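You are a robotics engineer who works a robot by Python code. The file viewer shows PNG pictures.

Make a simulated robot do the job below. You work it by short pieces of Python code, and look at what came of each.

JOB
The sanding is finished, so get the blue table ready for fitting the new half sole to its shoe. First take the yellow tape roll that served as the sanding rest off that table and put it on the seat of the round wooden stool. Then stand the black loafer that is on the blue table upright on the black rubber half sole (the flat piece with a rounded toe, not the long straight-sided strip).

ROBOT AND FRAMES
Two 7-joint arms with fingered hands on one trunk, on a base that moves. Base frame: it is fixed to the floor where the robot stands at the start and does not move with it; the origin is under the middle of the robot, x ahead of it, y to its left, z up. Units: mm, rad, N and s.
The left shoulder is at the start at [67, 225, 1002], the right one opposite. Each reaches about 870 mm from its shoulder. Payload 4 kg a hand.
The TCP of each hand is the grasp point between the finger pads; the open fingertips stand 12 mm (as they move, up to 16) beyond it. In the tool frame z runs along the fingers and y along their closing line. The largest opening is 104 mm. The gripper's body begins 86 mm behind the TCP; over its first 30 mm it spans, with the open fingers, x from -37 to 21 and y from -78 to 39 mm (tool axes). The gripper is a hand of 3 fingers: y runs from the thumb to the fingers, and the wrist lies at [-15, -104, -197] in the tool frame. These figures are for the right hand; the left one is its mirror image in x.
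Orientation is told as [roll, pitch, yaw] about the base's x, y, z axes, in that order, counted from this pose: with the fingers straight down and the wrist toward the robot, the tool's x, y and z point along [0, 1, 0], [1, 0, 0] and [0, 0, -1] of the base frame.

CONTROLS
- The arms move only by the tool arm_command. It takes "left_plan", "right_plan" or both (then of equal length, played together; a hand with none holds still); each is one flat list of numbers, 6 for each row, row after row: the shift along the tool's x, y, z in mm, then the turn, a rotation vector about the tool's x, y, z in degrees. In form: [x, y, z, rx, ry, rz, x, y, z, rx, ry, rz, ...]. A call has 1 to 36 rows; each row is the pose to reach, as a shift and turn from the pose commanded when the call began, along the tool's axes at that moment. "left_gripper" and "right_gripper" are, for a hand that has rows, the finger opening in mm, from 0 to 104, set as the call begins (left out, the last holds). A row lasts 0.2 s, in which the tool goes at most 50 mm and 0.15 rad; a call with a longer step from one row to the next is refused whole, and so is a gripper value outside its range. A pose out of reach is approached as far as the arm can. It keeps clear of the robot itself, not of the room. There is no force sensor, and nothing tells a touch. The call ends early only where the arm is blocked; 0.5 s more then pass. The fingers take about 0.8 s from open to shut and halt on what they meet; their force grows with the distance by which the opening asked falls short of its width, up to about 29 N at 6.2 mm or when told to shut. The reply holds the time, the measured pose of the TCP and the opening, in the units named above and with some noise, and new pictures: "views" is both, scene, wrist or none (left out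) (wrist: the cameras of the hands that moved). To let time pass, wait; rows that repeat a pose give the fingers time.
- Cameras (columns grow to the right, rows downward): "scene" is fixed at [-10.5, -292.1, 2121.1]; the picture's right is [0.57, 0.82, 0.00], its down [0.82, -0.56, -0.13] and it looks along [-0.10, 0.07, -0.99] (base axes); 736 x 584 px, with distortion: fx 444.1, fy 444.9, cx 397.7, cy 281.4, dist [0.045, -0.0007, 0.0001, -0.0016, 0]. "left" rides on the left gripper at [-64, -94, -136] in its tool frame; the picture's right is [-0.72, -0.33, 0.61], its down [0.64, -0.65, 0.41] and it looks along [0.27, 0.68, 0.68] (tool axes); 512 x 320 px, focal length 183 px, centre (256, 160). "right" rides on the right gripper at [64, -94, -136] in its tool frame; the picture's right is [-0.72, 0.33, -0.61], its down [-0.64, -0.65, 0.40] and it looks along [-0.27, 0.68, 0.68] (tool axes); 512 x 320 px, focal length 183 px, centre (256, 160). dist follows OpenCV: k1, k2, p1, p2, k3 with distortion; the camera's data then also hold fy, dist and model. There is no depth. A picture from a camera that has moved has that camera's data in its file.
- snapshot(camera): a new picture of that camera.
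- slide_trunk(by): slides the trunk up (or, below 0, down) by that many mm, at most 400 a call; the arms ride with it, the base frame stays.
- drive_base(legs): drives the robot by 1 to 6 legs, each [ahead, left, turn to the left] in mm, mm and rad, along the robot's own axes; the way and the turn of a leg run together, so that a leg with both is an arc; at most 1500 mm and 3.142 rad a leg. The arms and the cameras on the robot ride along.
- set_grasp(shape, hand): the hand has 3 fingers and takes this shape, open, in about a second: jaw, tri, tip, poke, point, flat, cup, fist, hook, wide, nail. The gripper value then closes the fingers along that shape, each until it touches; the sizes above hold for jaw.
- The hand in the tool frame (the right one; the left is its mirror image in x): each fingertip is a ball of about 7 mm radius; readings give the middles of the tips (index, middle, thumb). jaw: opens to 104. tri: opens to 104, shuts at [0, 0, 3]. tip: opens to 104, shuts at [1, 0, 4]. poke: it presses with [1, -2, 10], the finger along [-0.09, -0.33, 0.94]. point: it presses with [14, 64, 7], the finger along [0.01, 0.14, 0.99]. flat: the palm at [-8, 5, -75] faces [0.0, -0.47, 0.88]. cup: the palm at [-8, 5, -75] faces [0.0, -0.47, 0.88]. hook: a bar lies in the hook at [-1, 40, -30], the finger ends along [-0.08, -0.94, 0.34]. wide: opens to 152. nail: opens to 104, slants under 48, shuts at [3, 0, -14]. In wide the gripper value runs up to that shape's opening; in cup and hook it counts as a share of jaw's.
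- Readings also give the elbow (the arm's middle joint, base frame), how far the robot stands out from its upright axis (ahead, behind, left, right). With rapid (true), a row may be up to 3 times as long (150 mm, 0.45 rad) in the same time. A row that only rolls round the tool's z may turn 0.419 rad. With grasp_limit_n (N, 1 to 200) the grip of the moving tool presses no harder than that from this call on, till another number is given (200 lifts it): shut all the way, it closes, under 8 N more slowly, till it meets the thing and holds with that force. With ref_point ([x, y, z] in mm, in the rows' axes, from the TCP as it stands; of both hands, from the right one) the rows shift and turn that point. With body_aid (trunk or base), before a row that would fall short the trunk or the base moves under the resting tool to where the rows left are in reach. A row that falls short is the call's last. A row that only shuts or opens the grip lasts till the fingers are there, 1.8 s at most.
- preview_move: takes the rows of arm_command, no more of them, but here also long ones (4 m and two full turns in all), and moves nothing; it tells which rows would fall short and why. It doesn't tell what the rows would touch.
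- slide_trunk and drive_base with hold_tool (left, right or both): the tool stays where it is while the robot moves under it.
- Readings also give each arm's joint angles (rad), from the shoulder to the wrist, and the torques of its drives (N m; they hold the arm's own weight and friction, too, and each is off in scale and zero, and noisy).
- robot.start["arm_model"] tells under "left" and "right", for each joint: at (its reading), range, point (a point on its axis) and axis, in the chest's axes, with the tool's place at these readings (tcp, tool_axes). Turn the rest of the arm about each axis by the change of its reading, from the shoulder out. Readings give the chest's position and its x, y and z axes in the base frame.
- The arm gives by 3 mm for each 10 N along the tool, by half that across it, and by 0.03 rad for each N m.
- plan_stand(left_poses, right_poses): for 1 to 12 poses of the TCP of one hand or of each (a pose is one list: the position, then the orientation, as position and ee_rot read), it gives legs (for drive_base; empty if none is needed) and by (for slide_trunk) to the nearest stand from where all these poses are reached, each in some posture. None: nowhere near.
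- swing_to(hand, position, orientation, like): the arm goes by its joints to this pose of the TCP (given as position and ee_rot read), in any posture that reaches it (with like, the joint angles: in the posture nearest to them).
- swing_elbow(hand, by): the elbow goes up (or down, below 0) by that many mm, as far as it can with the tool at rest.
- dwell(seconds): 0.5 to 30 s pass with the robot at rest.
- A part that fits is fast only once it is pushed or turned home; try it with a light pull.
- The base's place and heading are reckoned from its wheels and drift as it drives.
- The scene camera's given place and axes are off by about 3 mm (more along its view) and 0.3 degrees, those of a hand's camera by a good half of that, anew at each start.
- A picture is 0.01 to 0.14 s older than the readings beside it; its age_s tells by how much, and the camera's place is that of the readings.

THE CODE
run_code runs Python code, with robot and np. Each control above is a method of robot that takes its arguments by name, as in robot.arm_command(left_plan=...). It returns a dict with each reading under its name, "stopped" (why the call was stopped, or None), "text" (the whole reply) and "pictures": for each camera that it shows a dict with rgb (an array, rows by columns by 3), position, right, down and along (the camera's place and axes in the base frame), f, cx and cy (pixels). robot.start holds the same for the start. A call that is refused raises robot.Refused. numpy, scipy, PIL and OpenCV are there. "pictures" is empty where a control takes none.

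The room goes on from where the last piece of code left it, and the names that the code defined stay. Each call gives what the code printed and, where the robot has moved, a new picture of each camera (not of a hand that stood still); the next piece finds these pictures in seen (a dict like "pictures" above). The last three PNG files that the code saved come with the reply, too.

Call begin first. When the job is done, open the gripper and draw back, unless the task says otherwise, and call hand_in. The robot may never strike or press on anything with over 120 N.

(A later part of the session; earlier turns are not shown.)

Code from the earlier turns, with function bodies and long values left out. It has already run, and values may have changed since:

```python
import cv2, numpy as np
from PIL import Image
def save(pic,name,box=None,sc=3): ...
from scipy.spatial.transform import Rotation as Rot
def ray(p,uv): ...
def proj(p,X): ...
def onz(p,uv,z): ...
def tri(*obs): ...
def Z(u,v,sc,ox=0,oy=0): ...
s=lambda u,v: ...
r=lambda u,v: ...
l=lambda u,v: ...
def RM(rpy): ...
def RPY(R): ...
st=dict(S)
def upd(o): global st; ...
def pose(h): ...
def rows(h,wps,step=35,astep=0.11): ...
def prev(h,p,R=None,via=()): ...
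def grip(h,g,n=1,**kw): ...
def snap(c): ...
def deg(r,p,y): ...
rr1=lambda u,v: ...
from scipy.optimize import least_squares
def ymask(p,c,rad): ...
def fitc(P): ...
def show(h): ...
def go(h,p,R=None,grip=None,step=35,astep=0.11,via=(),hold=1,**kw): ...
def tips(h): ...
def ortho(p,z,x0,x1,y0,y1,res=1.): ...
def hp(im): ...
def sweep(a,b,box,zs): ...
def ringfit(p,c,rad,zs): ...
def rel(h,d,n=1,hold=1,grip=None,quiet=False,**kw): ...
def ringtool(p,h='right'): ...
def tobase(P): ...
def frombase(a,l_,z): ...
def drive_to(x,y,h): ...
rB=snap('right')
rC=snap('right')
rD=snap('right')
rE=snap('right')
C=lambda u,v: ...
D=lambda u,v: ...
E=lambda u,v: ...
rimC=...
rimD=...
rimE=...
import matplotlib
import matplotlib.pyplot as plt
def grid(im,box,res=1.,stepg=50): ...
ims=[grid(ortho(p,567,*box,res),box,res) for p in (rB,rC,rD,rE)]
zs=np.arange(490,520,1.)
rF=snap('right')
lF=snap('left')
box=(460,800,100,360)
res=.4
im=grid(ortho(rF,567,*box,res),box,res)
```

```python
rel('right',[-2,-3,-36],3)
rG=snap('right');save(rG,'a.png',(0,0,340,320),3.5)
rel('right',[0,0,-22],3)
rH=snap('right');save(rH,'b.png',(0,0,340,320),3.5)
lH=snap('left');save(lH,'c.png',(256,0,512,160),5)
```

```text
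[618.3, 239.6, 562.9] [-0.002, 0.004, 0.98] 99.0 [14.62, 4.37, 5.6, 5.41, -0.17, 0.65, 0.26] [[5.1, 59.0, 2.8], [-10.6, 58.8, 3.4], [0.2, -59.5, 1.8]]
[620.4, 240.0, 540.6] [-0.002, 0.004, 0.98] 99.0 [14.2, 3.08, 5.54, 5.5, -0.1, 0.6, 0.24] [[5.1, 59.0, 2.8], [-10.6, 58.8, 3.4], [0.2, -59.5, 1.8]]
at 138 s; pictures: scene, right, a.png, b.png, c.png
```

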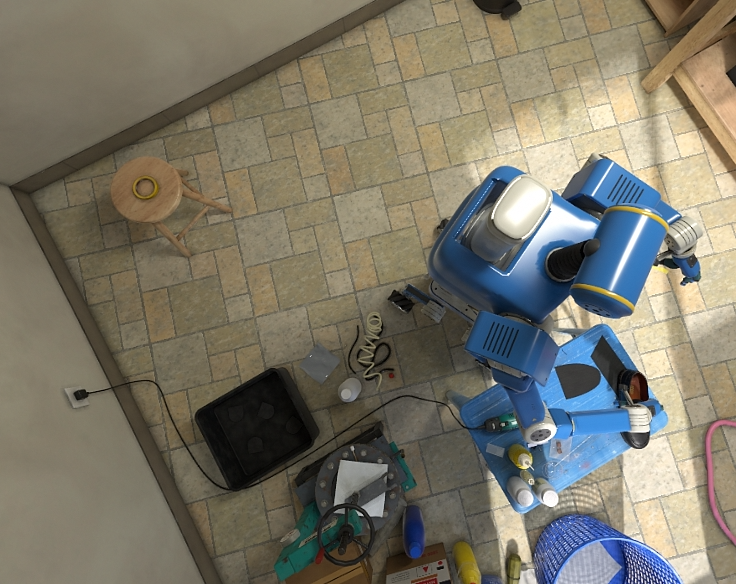

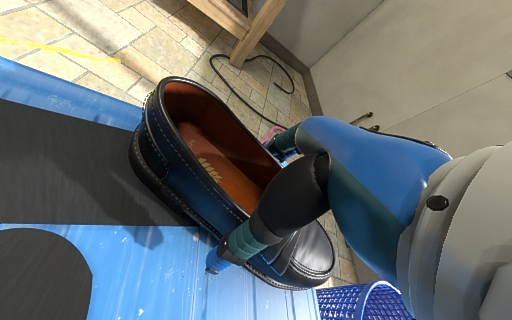

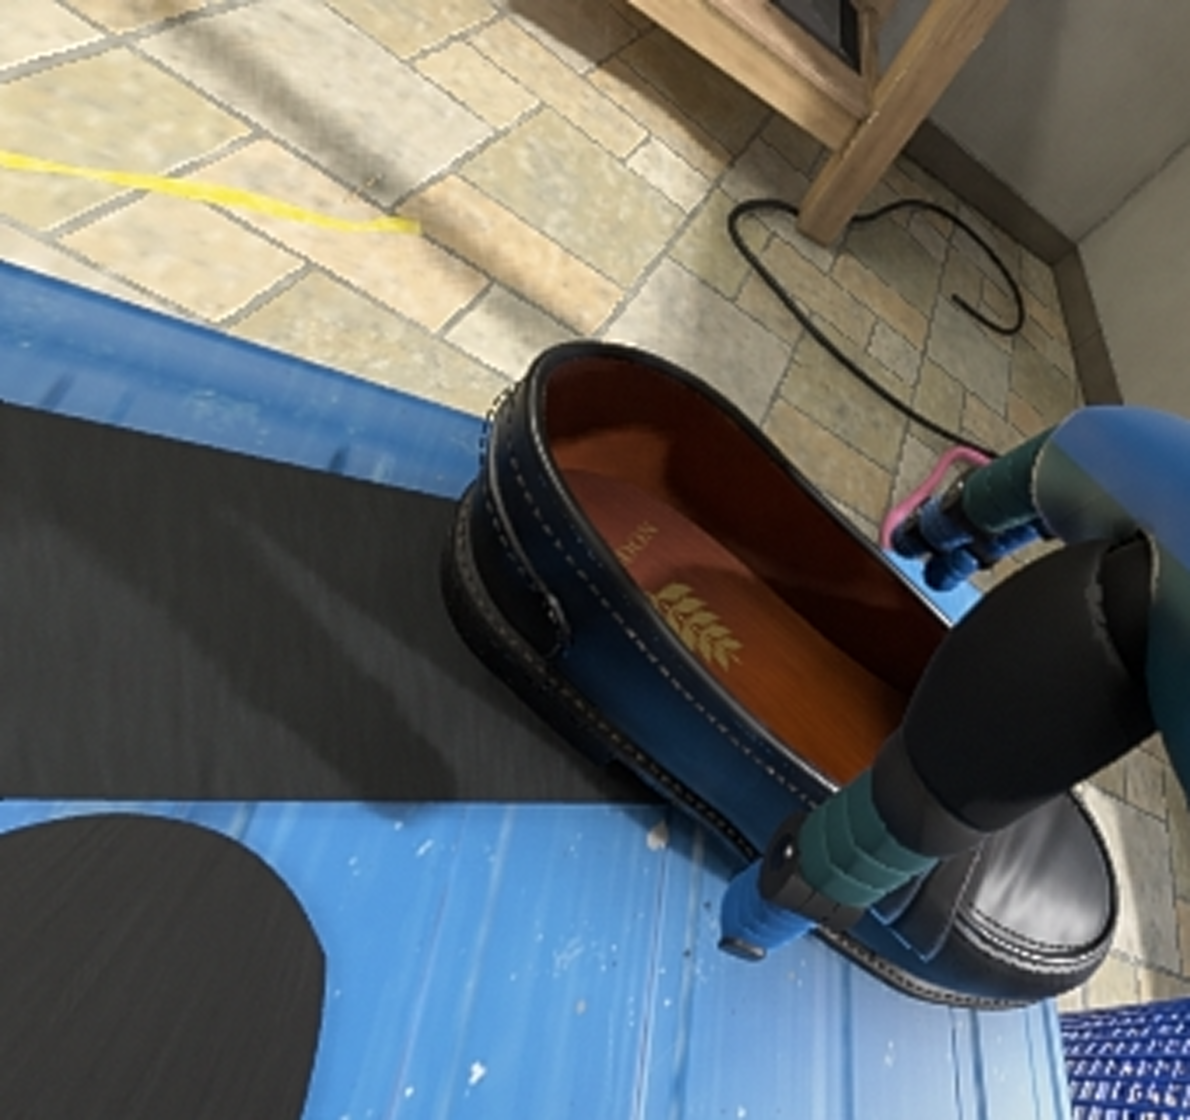

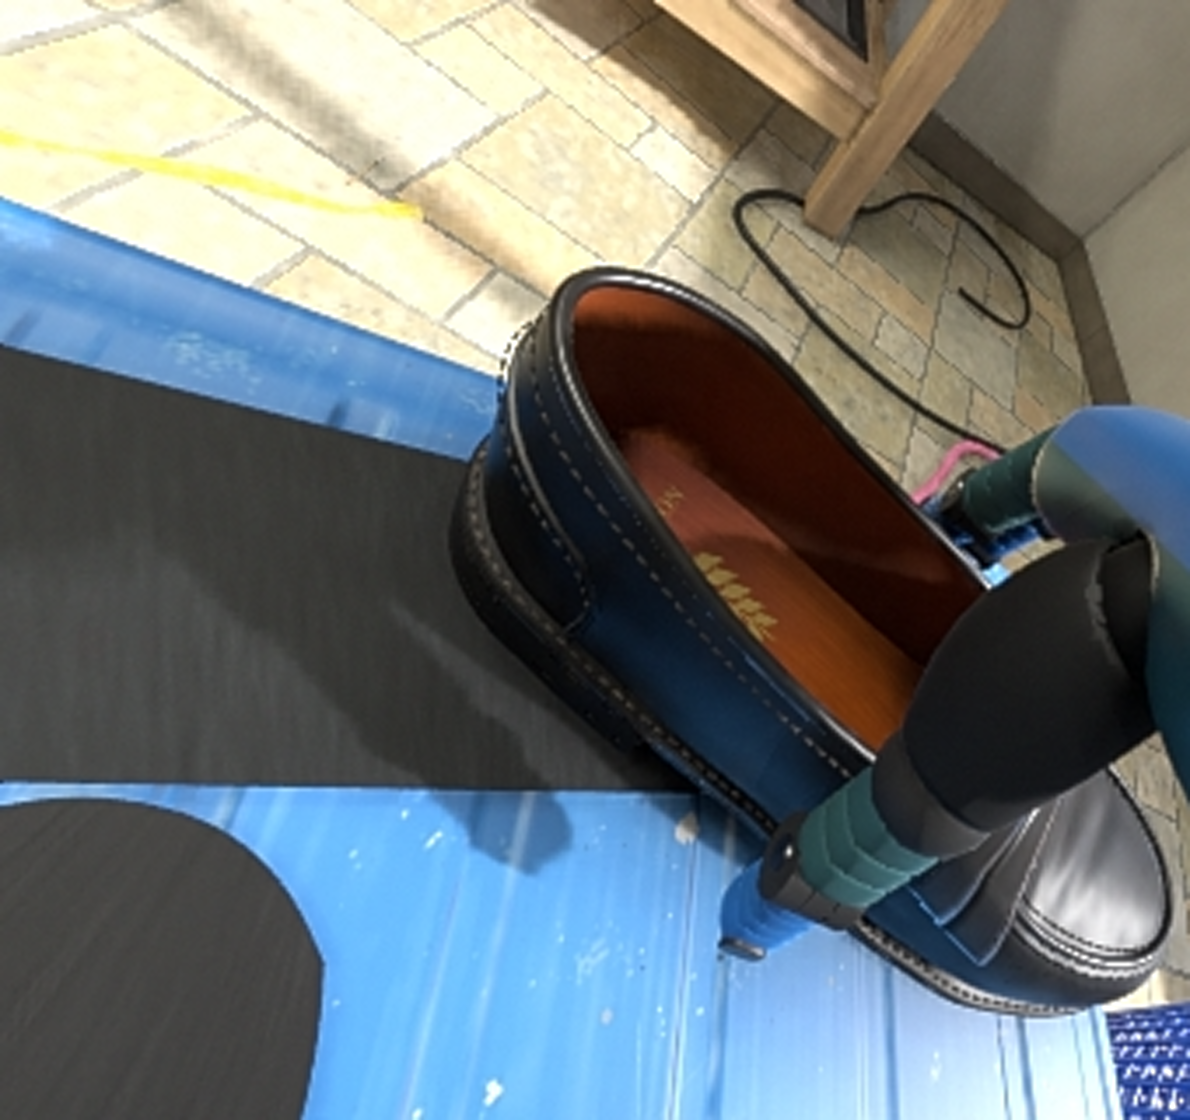

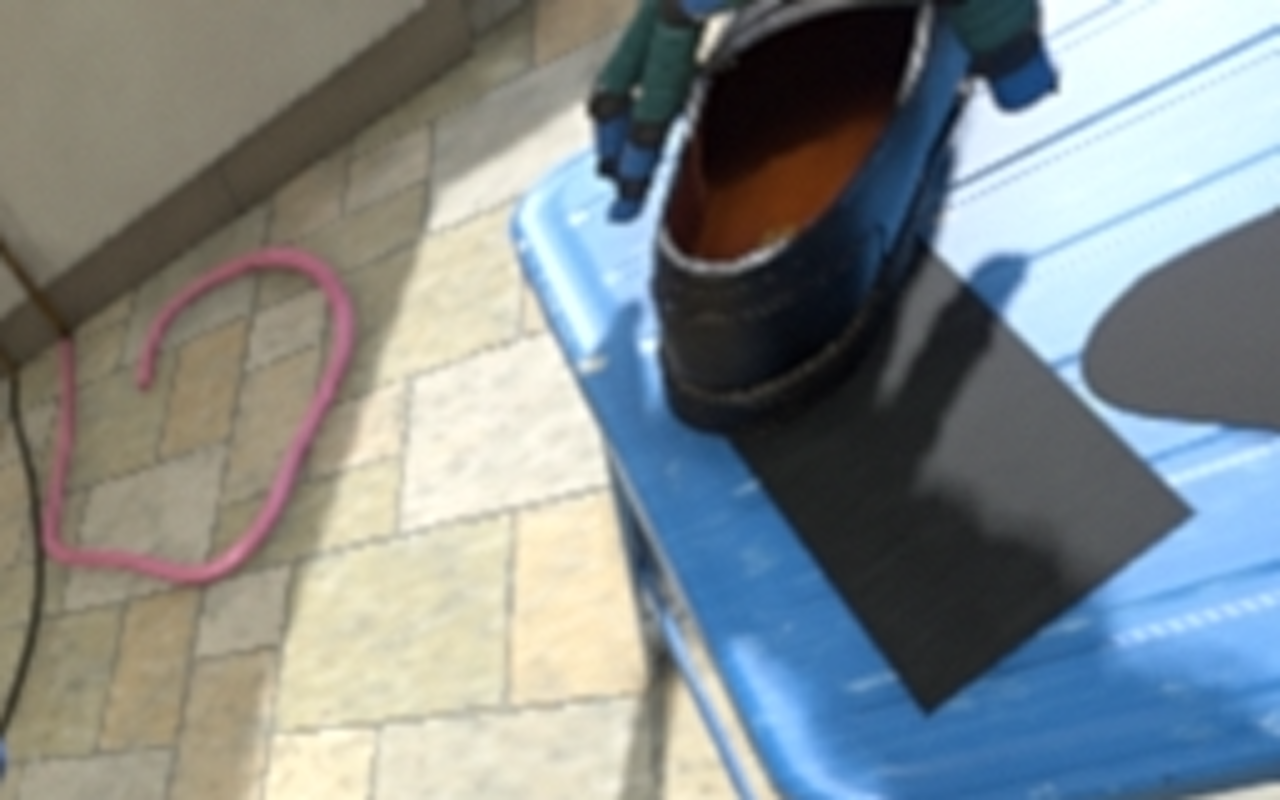

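```python
o=grip('right',0,n=5,grasp_limit_n=22)
pg,Rg=pose('right');print(st['right_joint torques'])
rI=snap('right');save(rI,'a.png',(0,0,340,320),3)
rel('right',[0,0,20],4,hold=3)
rJ=snap('right');save(rJ,'b.png',(0,0,340,320),3)
lJ=snap('left');save(lJ,'c.png',(256,0,512,160),5)
```

```text
right [619.4 240.2 540.6] [-0.1  0.2 56.3] gap 65.7 elbow [392.6, -113.3, 798.9] q [0.641, 0.457, -0.801, 1.257, 0.745, -0.803, 0.052]
[[5.9, 41.6, 4.4], [-11.1, 44.9, 3.8], [-0.2, -41.5, 2.7]]
[15.1, 4.35, 5.79, 5.27, -0.29, 0.62, 0.25]
[620.9, 240.9, 559.4] [-0.001, 0.004, 0.98] 65.8 [17.27, 3.26, 6.65, 6.42, -0.14, 0.95, 0.22] [[5.9, 41.6, 4.4], [-11.1, 44.9, 3.8], [1.1, -40.4, 3.2]]
at 142 s; pictures: scene, right, a.png, b.png, c.png
```

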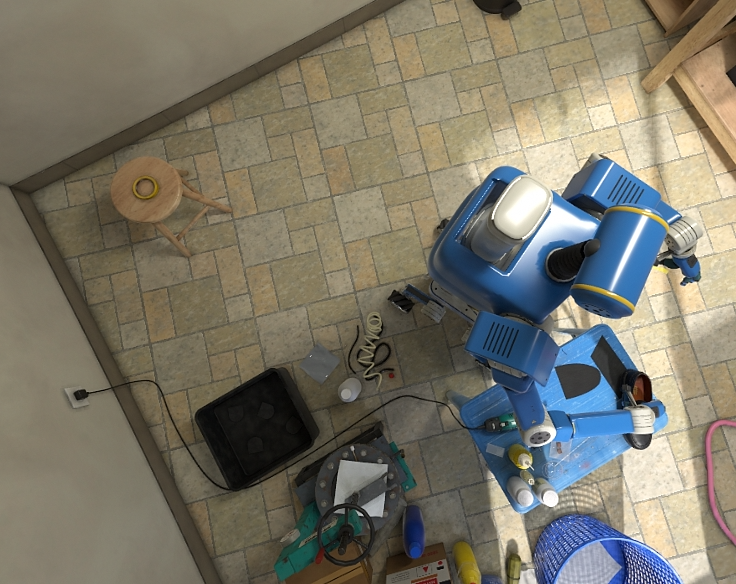

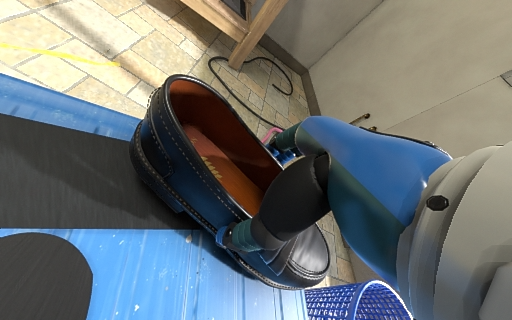

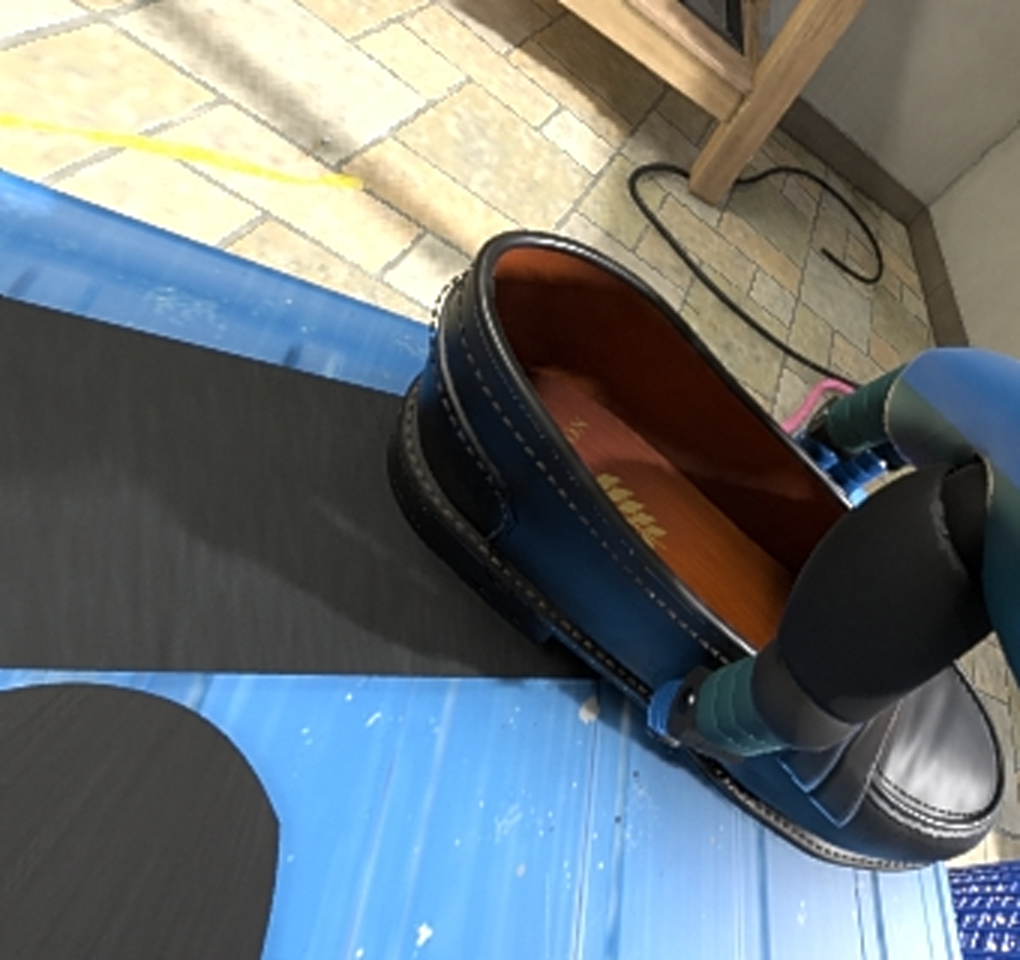

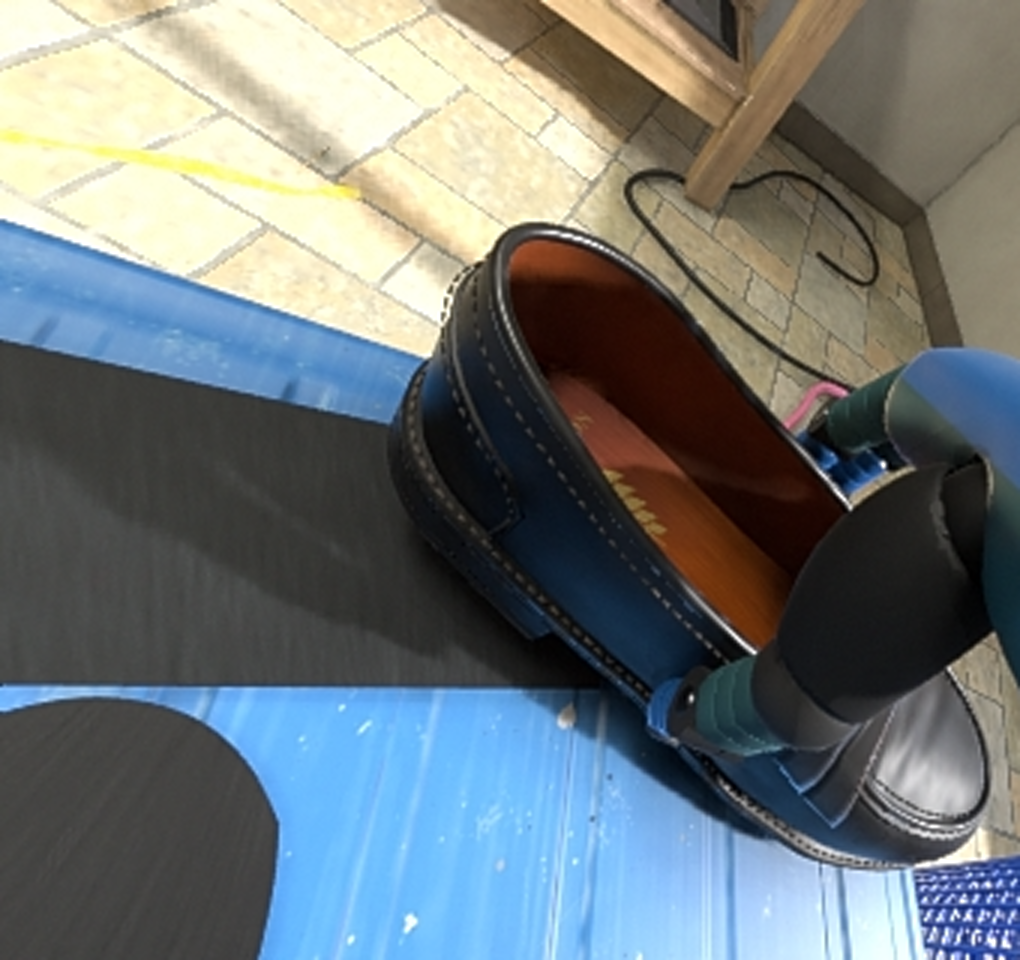

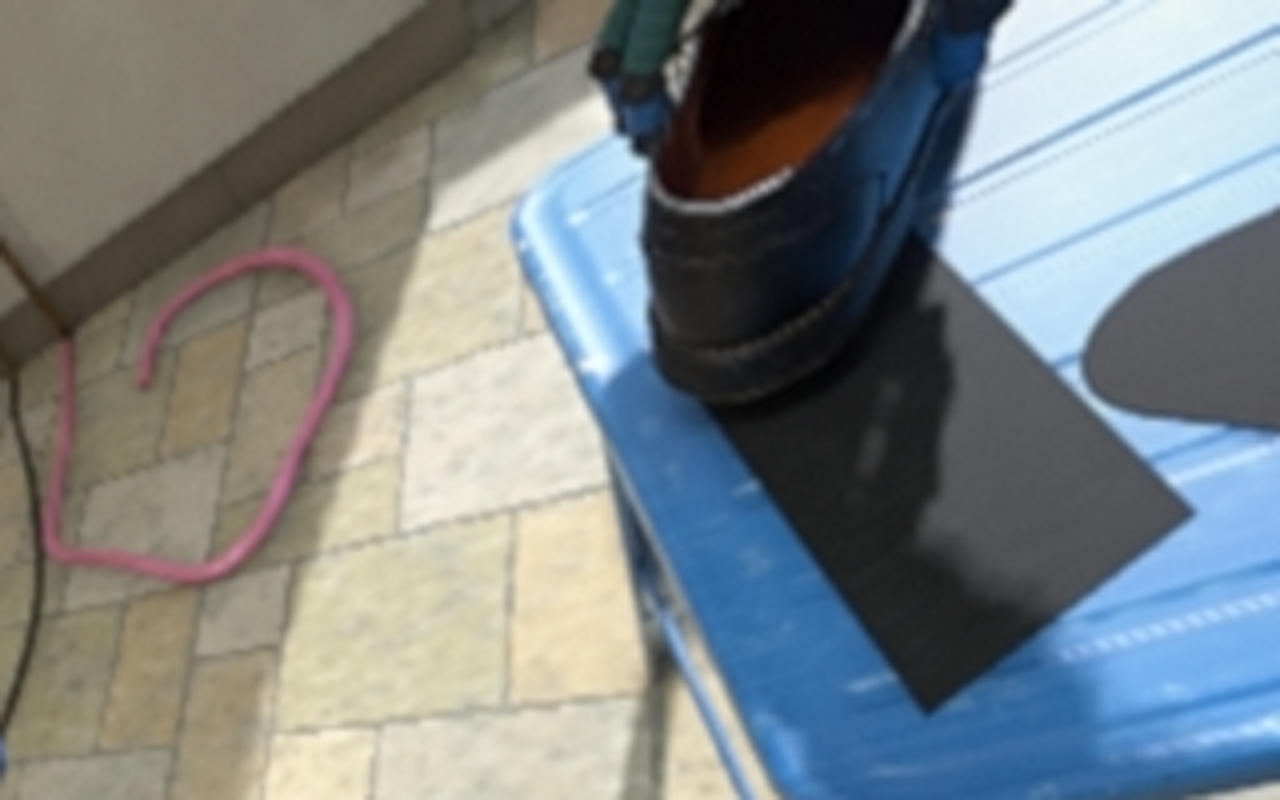

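```python
upd(robot.dwell(seconds=3));rK=snap('right');save(rK,'a.png',(0,0,340,320),3);print(st['right_fingertips'])
tt=lambda P:(Rg.T@(np.array(P)-pg)).round(1)
print('heel breast near',tt(onz(rI,Z(540,641,3),505)))
Fv=lambda u,v:(rF,Z(u,v,3.5));Hh=lambda u,v:(rH,Z(u,v,3.5))
print('tongue near',tt([619.3,204.1,570.3]),'strap far',tt([655.9,260.5,569]))
# outline in tool frame from views before the grasp
for nm,p,sc_,pts,z in (('toe C',rC,3.5,[(858,615),(850,645),(820,668),(770,682),(720,679),(670,660)],525),('toe D',rD,3.5,[(878,930),(865,970),(830,997),(780,1006),(730,995),(680,968)],525),('toe H',rH,3.5,[(1170,920),(1160,975),(1110,1005),(1040,1017),(960,1005),(880,955)],525),('heel H',rH,3.5,[(490,435),(462,490),(450,545),(465,595),(520,660),(620,745)],510)):
    print(nm,[tt(onz(p,Z(*q,sc_),z))[:2].tolist() for q in pts])
for nm,p,sc_,pts in (('rB',rB,2.5,[(470,680),(295,779),(372,527)]),('rC',rC,3.5,[(384,1075),(255,664)])):
    print(nm,[onz(p,Z(*q,sc_),503) for q in pts])
```

```text
[[5.9, 41.6, 4.4], [-11.1, 44.9, 3.8], [-0.3, -41.1, 2.7]]
heel breast near [ 38.  -35.9  35.6]
tongue near [-20.  -30.2 -29.6] strap far [-19.1  37.1 -28.5]
toe C [[-152.0, 16.3], [-148.0, -6.0], [-128.8, -27.0], [-98.8, -44.1], [-70.6, -50.4], [-43.1, -48.2]]
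toe D [[-149.3, 21.6], [-152.4, 2.7], [-141.4, -17.1], [-120.5, -33.7], [-96.7, -43.2], [-70.6, -47.9]]
toe H [[-157.0, 13.5], [-152.6, -6.9], [-128.3, -25.8], [-98.9, -40.7], [-69.2, -49.6], [-40.4, -50.1]]
heel H [[115.9, 7.7], [109.1, -9.4], [100.9, -22.3], [90.3, -29.9], [71.5, -35.0], [40.9, -38.2]]
rB [array([490.9,  70.9, 503. ]), array([380.7, 107.2, 503. ]), array([496.1, 219.4, 503. ])]
rC [array([493.1,  69.9, 503. ]), array([486.8, 224.1, 503. ])]
at 145 s; pictures: scene, a.png
```

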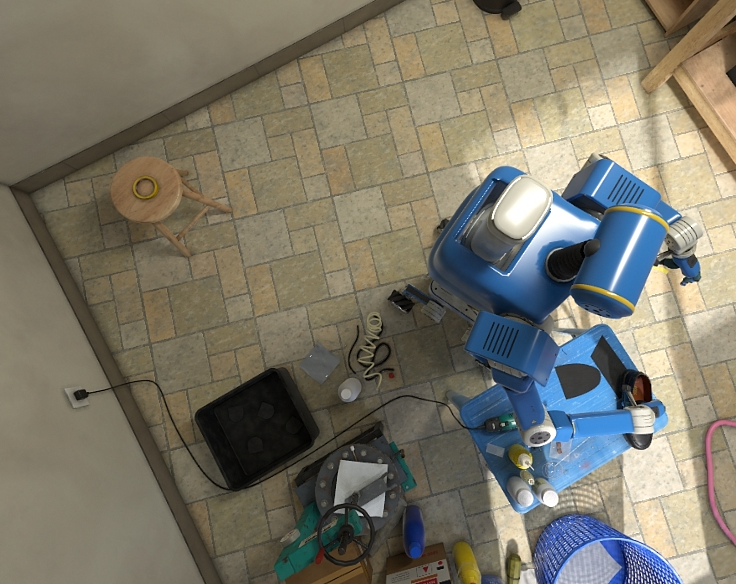

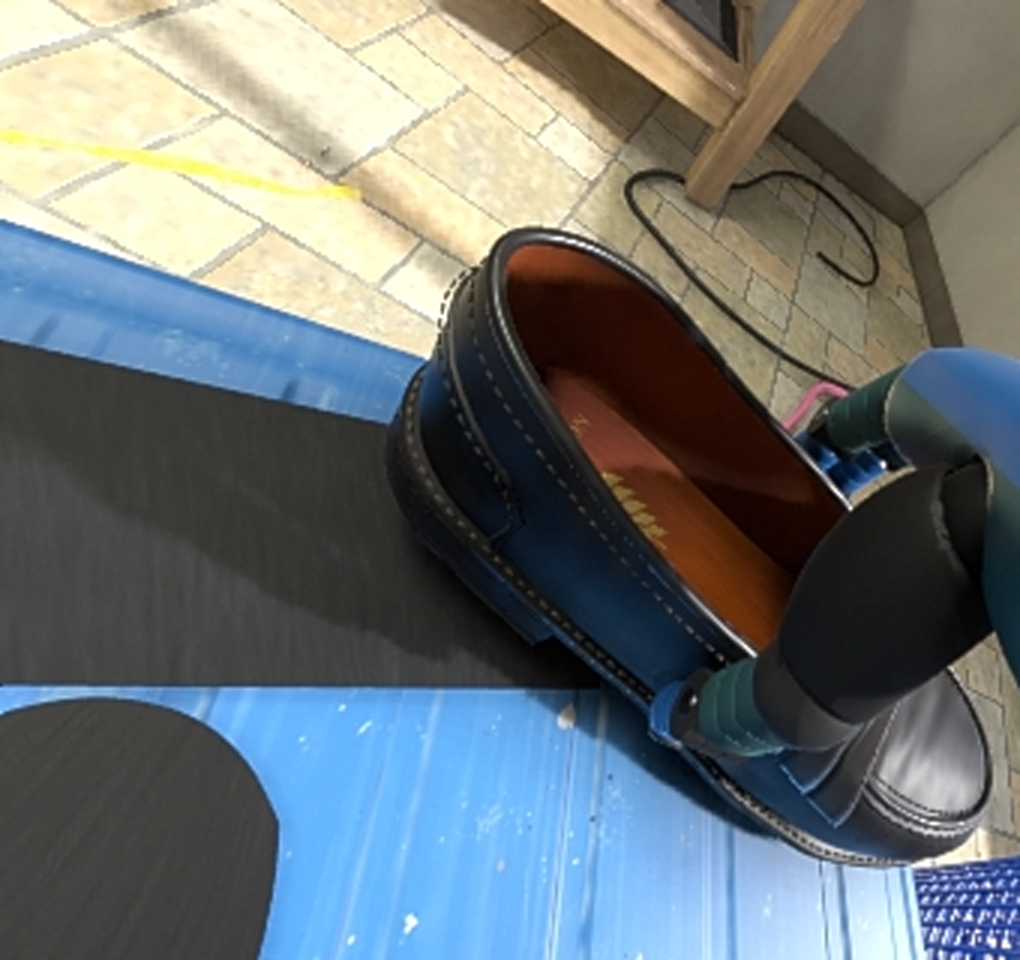

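```python
ax=np.array([0.309,0.951,0]);B=np.array([436.5,88.7,0]);Tg=B+50*ax
prev('right',Tg+[0,0,600],deg(0,0,162),via=[([620,240,610],deg(0,0,56)),([540,185,610],deg(0,0,109))])
o=go('right',[620,240,610],deg(0,0,56),step=15)
o=go('right',Tg+[0,0,600],deg(0,0,162),via=[([540,185,610],deg(0,0,109))],step=20,astep=0.07)
print(st['right_fingertips'])
rL=snap('right');save(rL,'a.png',(0,0,400,320),3)
save(snap('scene'),'b.png',(440,300,700,540),4)
```

```text
every row is in reach
right fingertips at the last pose, as now bent (base frame): [[409.0, 143.0, 597.0], [411.0, 160.0, 597.0], [490.0, 124.0, 598.0]]
right [619.4 240.1 611.3] [-0.1  0.2 56.1] gap 66.1 elbow [407.4, -130.5, 818.3] q [0.674, 0.532, -0.75, 1.452, 0.757, -0.974, 0.134]
right [452.2 135.1 598.5] [ -0.3   0.2 161.6] gap 68.0 elbow [419.1, -171.0, 846.7] q [0.71, 0.707, -0.958, 1.569, 1.63, -1.511, -1.669]
[[5.9, 41.6, 4.4], [-11.1, 44.9, 3.8], [-0.6, -40.5, 3.2]]
at 153 s; pictures: scene, right, a.png, b.png
```

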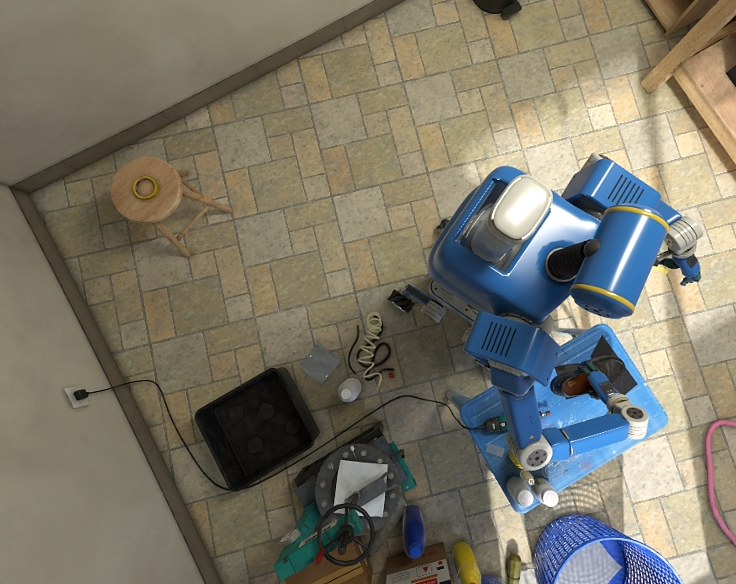

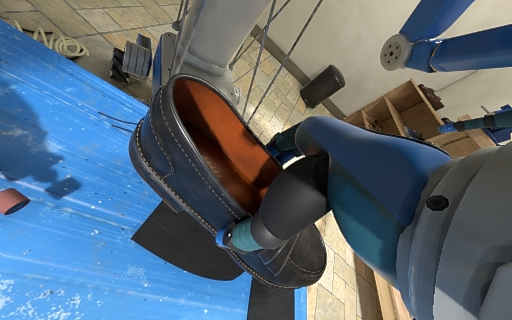

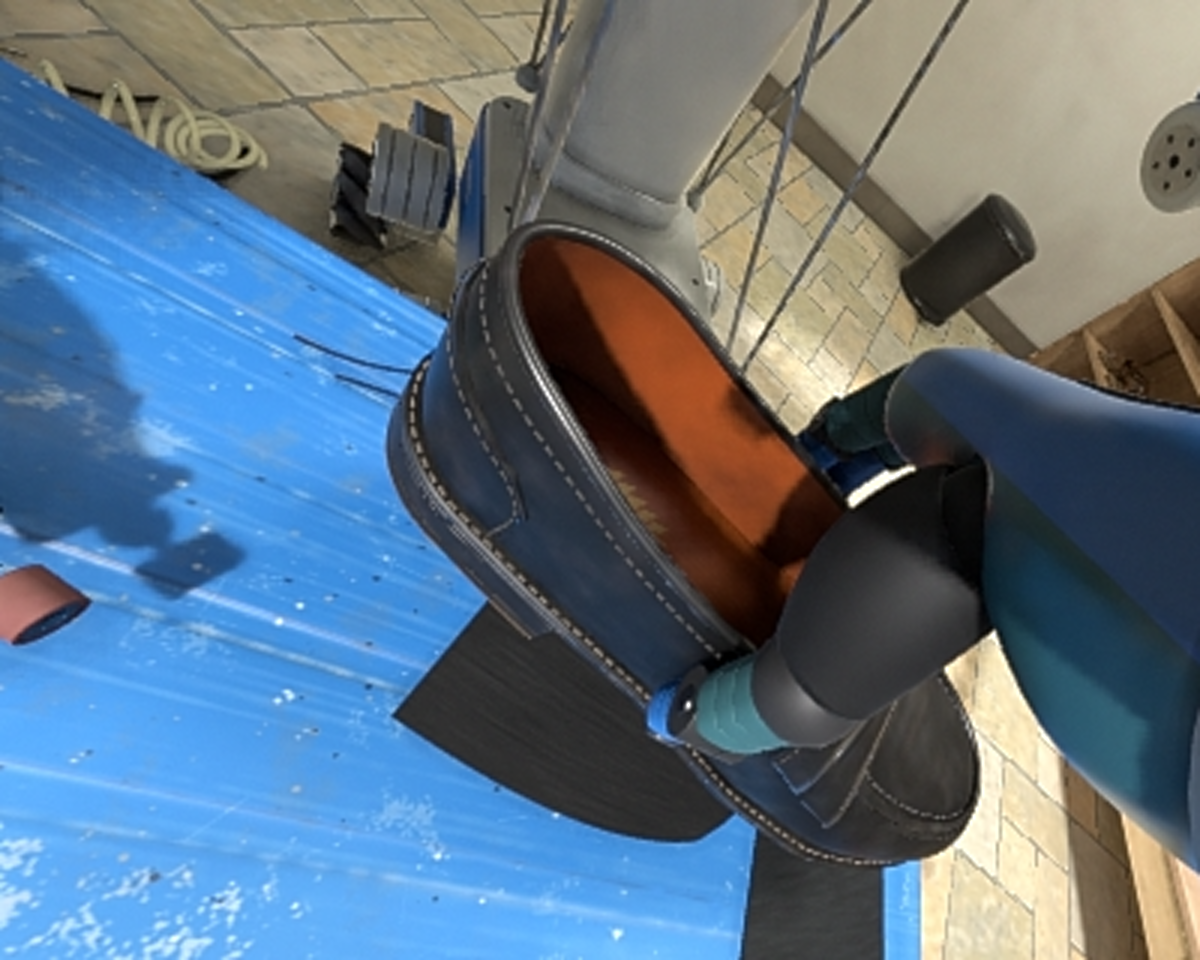

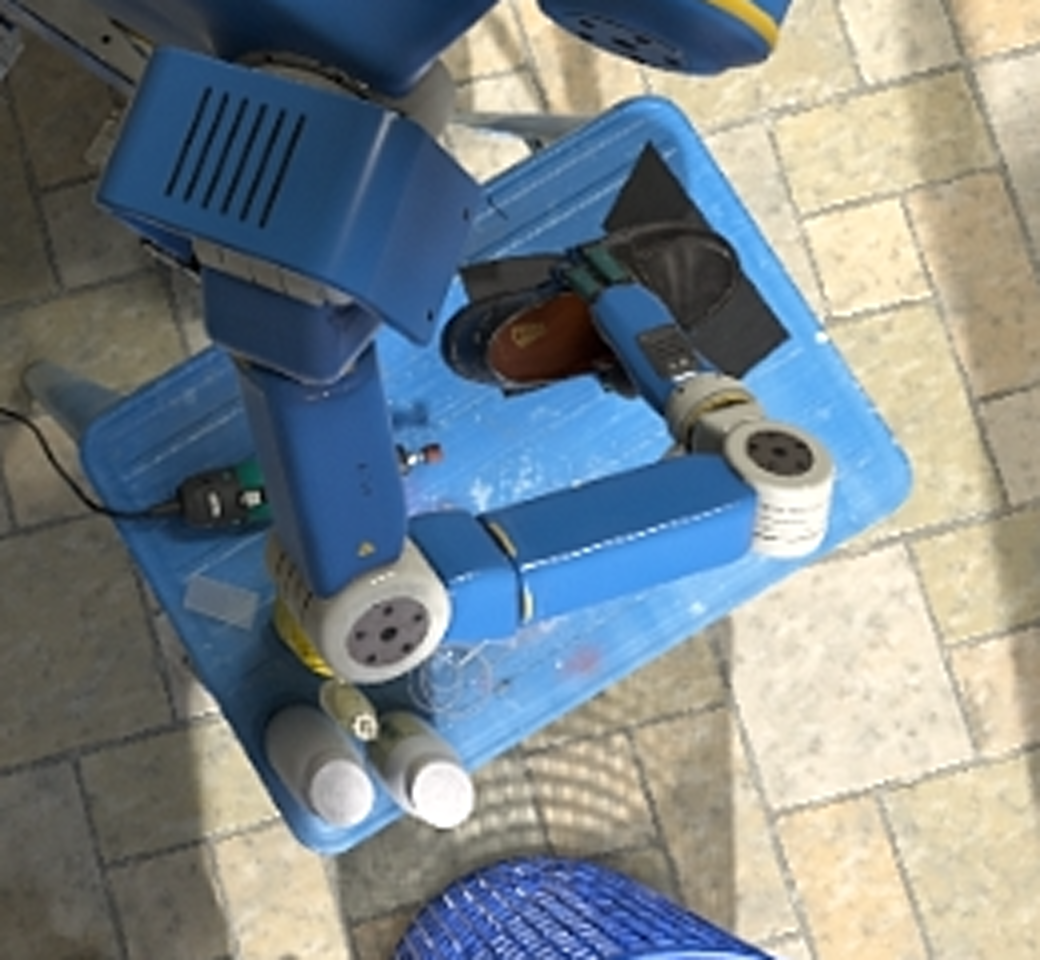

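```python
print('sole corner now',onz(rL,Z(393,716,3),503))
camT=dict(position=np.array([64,-94,-136.]),right=np.array([-0.72,0.33,-0.61]),down=np.array([-0.64,-0.65,0.40]),along=np.array([-0.27,0.68,0.68]),f=183,cx=256,cy=160)
camT=dict(position=Rg.T@(rI['position']-pg),right=Rg.T@rI['right'],down=Rg.T@rI['down'],along=Rg.T@rI['along'],f=183,cx=256,cy=160)
# features: (pixel in rI, tool z guess, pixel in rL)
feat=[((1003,783),2,(978,778)),((510,231),-35,(540,223)),((540,641),35,(532,638)),((495,538),8,(490,537)),((838,822),5,(828,826))]
Pt=np.array([onz(camT,Z(*a,3),z) for a,z,b in feat]);uv=np.array([Z(*b,3) for a,z,b in feat])
c0=np.array([0,0,3.])
def f(x): return (proj(camT,(Pt-c0)@Rot.from_rotvec([0,x[0],0]).as_matrix().T+c0+[0,0,x[1]])-uv).ravel()
sol=least_squares(f,[0,0]);print(Pt,np.degrees(sol.x[0]),sol.x[1],sol.fun)
```

```text
sole corner now [493.7  65.2 503. ]
[[-137.3    6.     2. ]
 [ 110.2   12.7  -35. ]
 [  38.   -36.1   35. ]
 [  66.7  -30.6    8. ]
 [ -62.2  -41.4    5. ]] 4.378834651105754 1.4784748614175969 [-0.6  1.8 -3.1 -0.8  1.  -0.9  2.8 -1.4 -1.6 -1.6]
at 153 s; pictures: none, as the robot has not moved
```

```python
Rp=deg(0,0,162)@Rot.from_rotvec([0,np.radians(-4.8),0]).as_matrix()
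Tg=B+50*ax+[1,-2,0]
print('toe z rel',(Rp@Rot.from_rotvec([0,np.radians(4.4),0]).as_matrix()@np.array([-148,0,0])))
o=go('right',Tg+[0,0,590],Rp,step=10,astep=0.03)
o=go('right',Tg+[0,0,556],Rp,step=8)
print(st['right_joint torques'],st['right_fingertips'])
rM=snap('right');save(rM,'a.png',(0,0,400,320),3)
```

```text
toe z rel [ 45.7 140.8   1. ]
right [452.6 134.1 591. ] [ -4.8  -0.1 162.2] gap 68.0 elbow [406.8, -184.4, 838.4] q [0.667, 0.726, -0.937, 1.588, 1.621, -1.457, -1.742]
right [451.7 133.2 554.8] [ -4.7  -0.2 162.2] gap 67.8 elbow [402.3, -176.0, 829.5] q [0.642, 0.684, -0.962, 1.499, 1.59, -1.426, -1.81]
[14.26, 4.64, 7.08, 4.91, 0.75, -0.05, 0.18] [[5.9, 41.6, 4.4], [-11.1, 44.9, 3.8], [-1.6, -40.7, 2.5]]
at 155 s; pictures: scene, right, a.png
```

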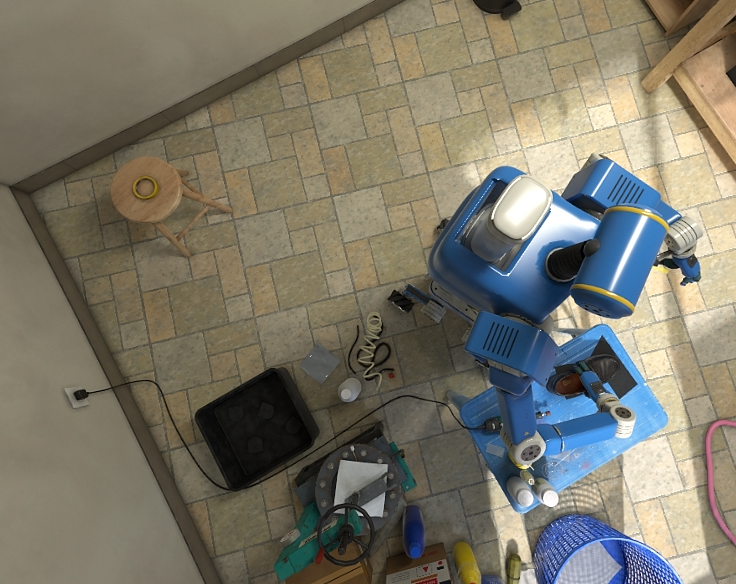

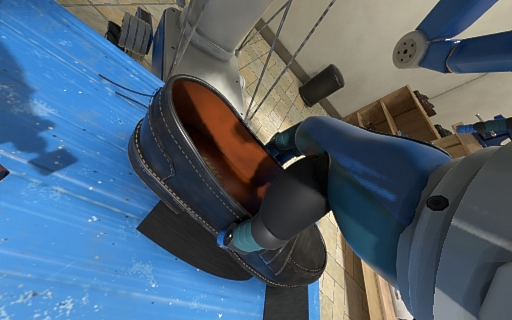

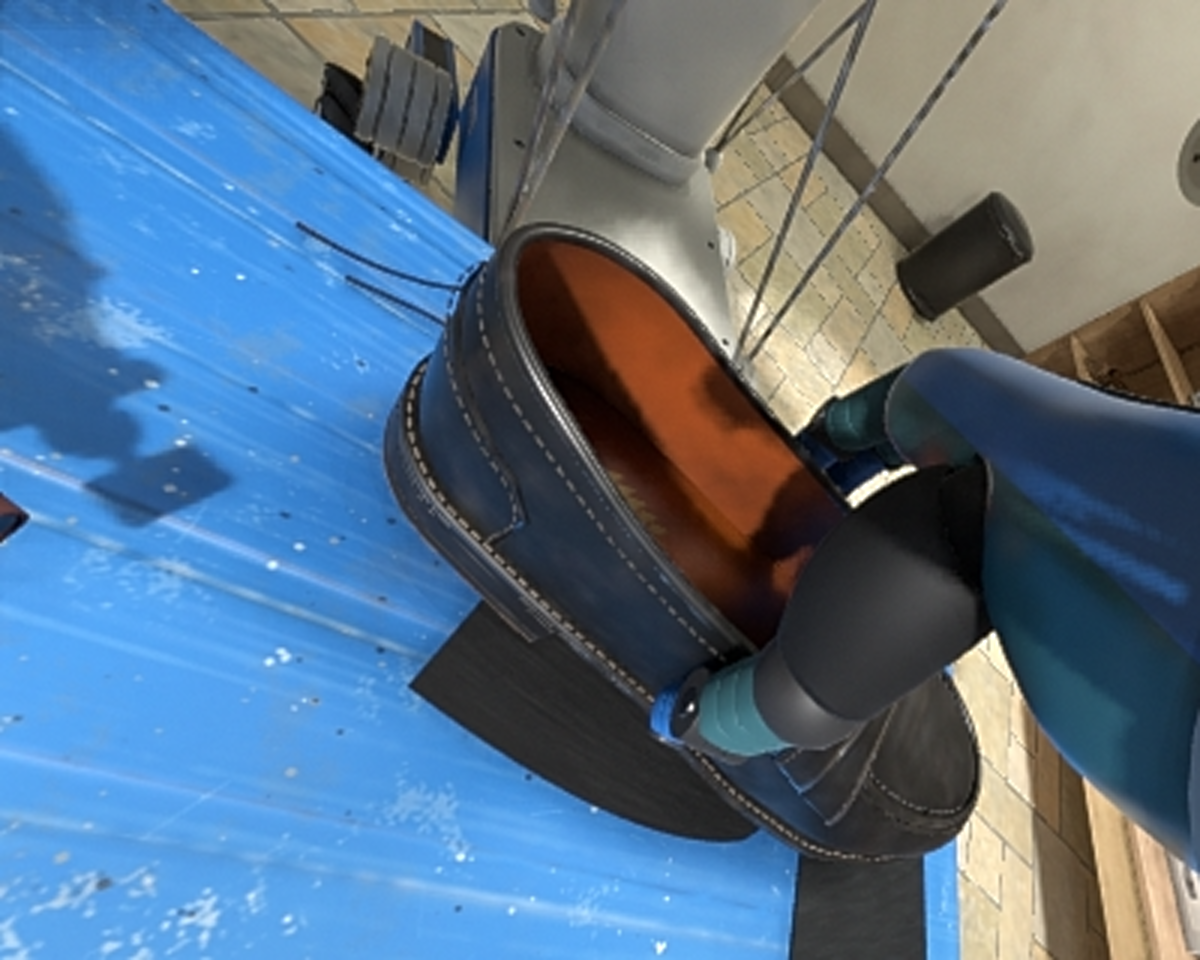

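```python
c=st['right_position'][2]
for i in range(10):
    rel('right',[0,0,-2]);c-=2
    print('   cmd',round(c,1))
    if st['right_position'][2]-c>2.0: break
rN=snap('right');save(rN,'a.png',(0,0,400,320),3)
```

```text
[452.5, 135.3, 554.5] [-0.082, -0.002, 2.829] 67.9 [14.23, 4.42, 6.76, 5.02, 0.78, -0.1, 0.18] [[5.9, 41.6, 4.4], [-11.1, 44.9, 3.8], [0.4, -41.2, 3.2]]
   cmd 552.8
[451.3, 135.4, 552.6] [-0.082, -0.002, 2.829] 67.8 [14.29, 5.1, 7.26, 5.17, 0.78, -0.13, 0.26] [[5.9, 41.6, 4.4], [-11.1, 44.9, 3.8], [1.8, -40.2, 3.2]]
   cmd 550.8
[451.7, 135.1, 550.3] [-0.082, -0.002, 2.829] 67.8 [14.21, 4.39, 6.67, 4.84, 0.75, -0.16, 0.22] [[5.9, 41.6, 4.4], [-11.1, 44.9, 3.8], [1.8, -40.2, 3.2]]
   cmd 548.8
[452.3, 135.4, 547.5] [-0.084, -0.002, 2.831] 67.8 [14.23, 4.35, 6.65, 5.03, 0.72, -0.1, 0.23] [[5.9, 41.6, 4.4], [-11.1, 44.9, 3.8], [1.8, -40.2, 3.2]]
   cmd 546.8
[453.2, 134.8, 546.6] [-0.084, -0.002, 2.831] 67.8 [14.08, 4.35, 6.69, 4.78, 0.86, -0.15, 0.24] [[5.9, 41.6, 4.4], [-11.1, 44.9, 3.8], [1.8, -40.2, 3.2]]
   cmd 544.8
[452.6, 136.1, 542.2] [-0.084, -0.002, 2.831] 67.8 [13.91, 5.24, 6.86, 5.32, 0.72, -0.13, 0.26] [[5.9, 41.6, 4.4], [-11.1, 44.9, 3.8], [1.8, -40.2, 3.2]]
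   cmd 542.8
[452.5, 134.8, 542.6] [-0.084, 0.0, 2.829] 67.8 [13.51, 4.83, 6.47, 5.48, 0.83, -0.18, 0.22] [[5.9, 41.6, 4.4], [-11.1, 44.9, 3.8], [1.8, -40.2, 3.2]]
   cmd 540.8
[451.8, 133.9, 538.9] [-0.082, -0.002, 2.829] 63.9 [14.66, 4.27, 7.03, 4.95, 0.87, -0.3, 0.22] [[5.7, 39.6, 3.8], [-10.2, 44.6, 3.9], [1.4, -40.0, 2.7]]
   cmd 538.8
[452.6, 134.7, 537.4] [-0.084, -0.004, 2.829] 64.0 [13.47, 5.38, 6.71, 5.17, 0.69, -0.18, 0.26] [[5.7, 39.6, 3.8], [-10.2, 44.6, 3.9], [0.5, -39.4, 2.6]]
   cmd 536.8
[452.1, 134.3, 535.4] [-0.087, -0.002, 2.829] 64.0 [13.26, 4.25, 6.46, 4.82, 0.68, -0.19, 0.22] [[5.7, 39.6, 3.8], [-10.2, 44.6, 3.9], [0.5, -39.4, 2.6]]
   cmd 534.8
at 161 s; pictures: scene, right, a.png
```

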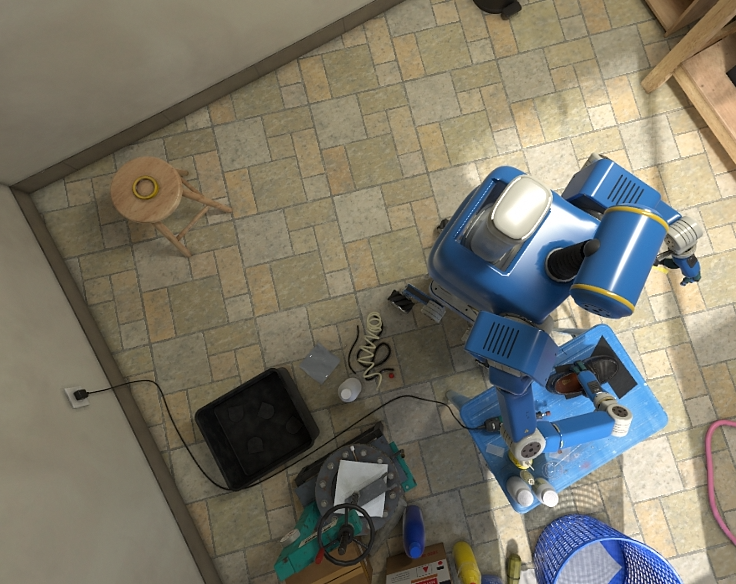

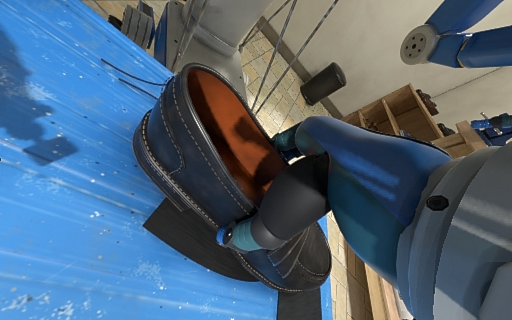

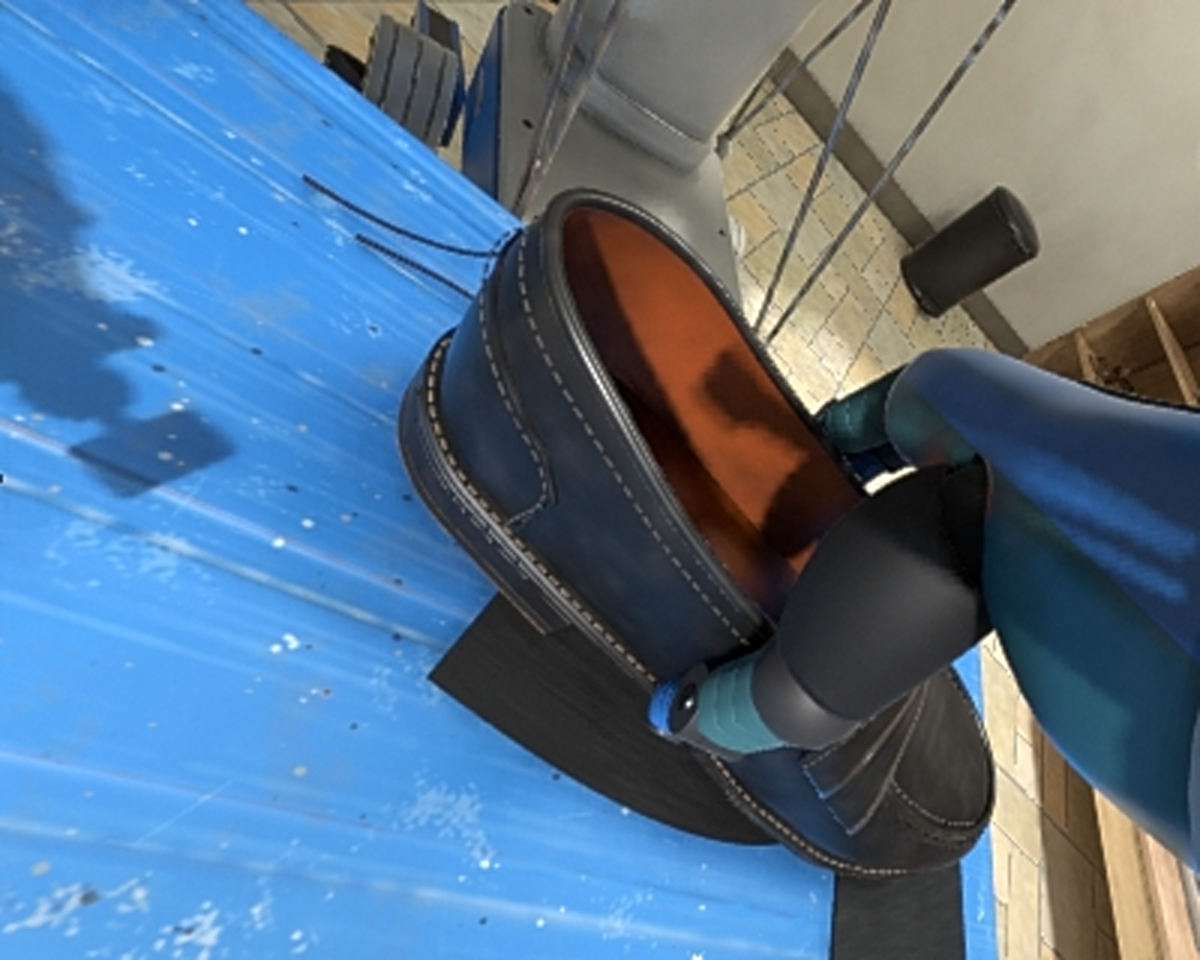

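```python
grip('right',104,n=5,grasp_limit_n=200)
rO=snap('right');save(rO,'a.png',(0,0,400,320),3)
rel('right',[0,0,60],6)
rP=snap('right');save(rP,'b.png',(0,0,400,320),3)
rel('right',[0,0,90],3)
rQ=snap('right');save(rQ,'c.png',(0,0,400,320),3)
```

```text
right [452.4 134.4 534.9] [ -4.8  -0.1 162. ] gap 99.4 elbow [399.6, -170.4, 821.4] q [0.63, 0.654, -0.974, 1.438, 1.573, -1.405, -1.855]
[[6.1, 59.9, 3.2], [-11.1, 58.8, 3.3], [-0.1, -60.2, 1.6]]
[451.1, 133.5, 596.6] [-0.085, 0.0, 2.833] 99.4 [13.57, 5.76, 6.18, 3.96, 0.48, -0.15, 0.19] [[6.1, 59.9, 3.2], [-11.1, 58.8, 3.3], [-0.1, -60.2, 1.6]]
[451.3, 134.1, 686.9] [-0.085, 0.0, 2.831] 99.4 [13.49, 5.31, 6.34, 3.26, 0.47, -0.05, 0.16] [[6.1, 59.9, 3.2], [-11.1, 58.8, 3.3], [-0.1, -60.2, 1.6]]
at 165 s; pictures: scene, right, a.png, b.png, c.png
```

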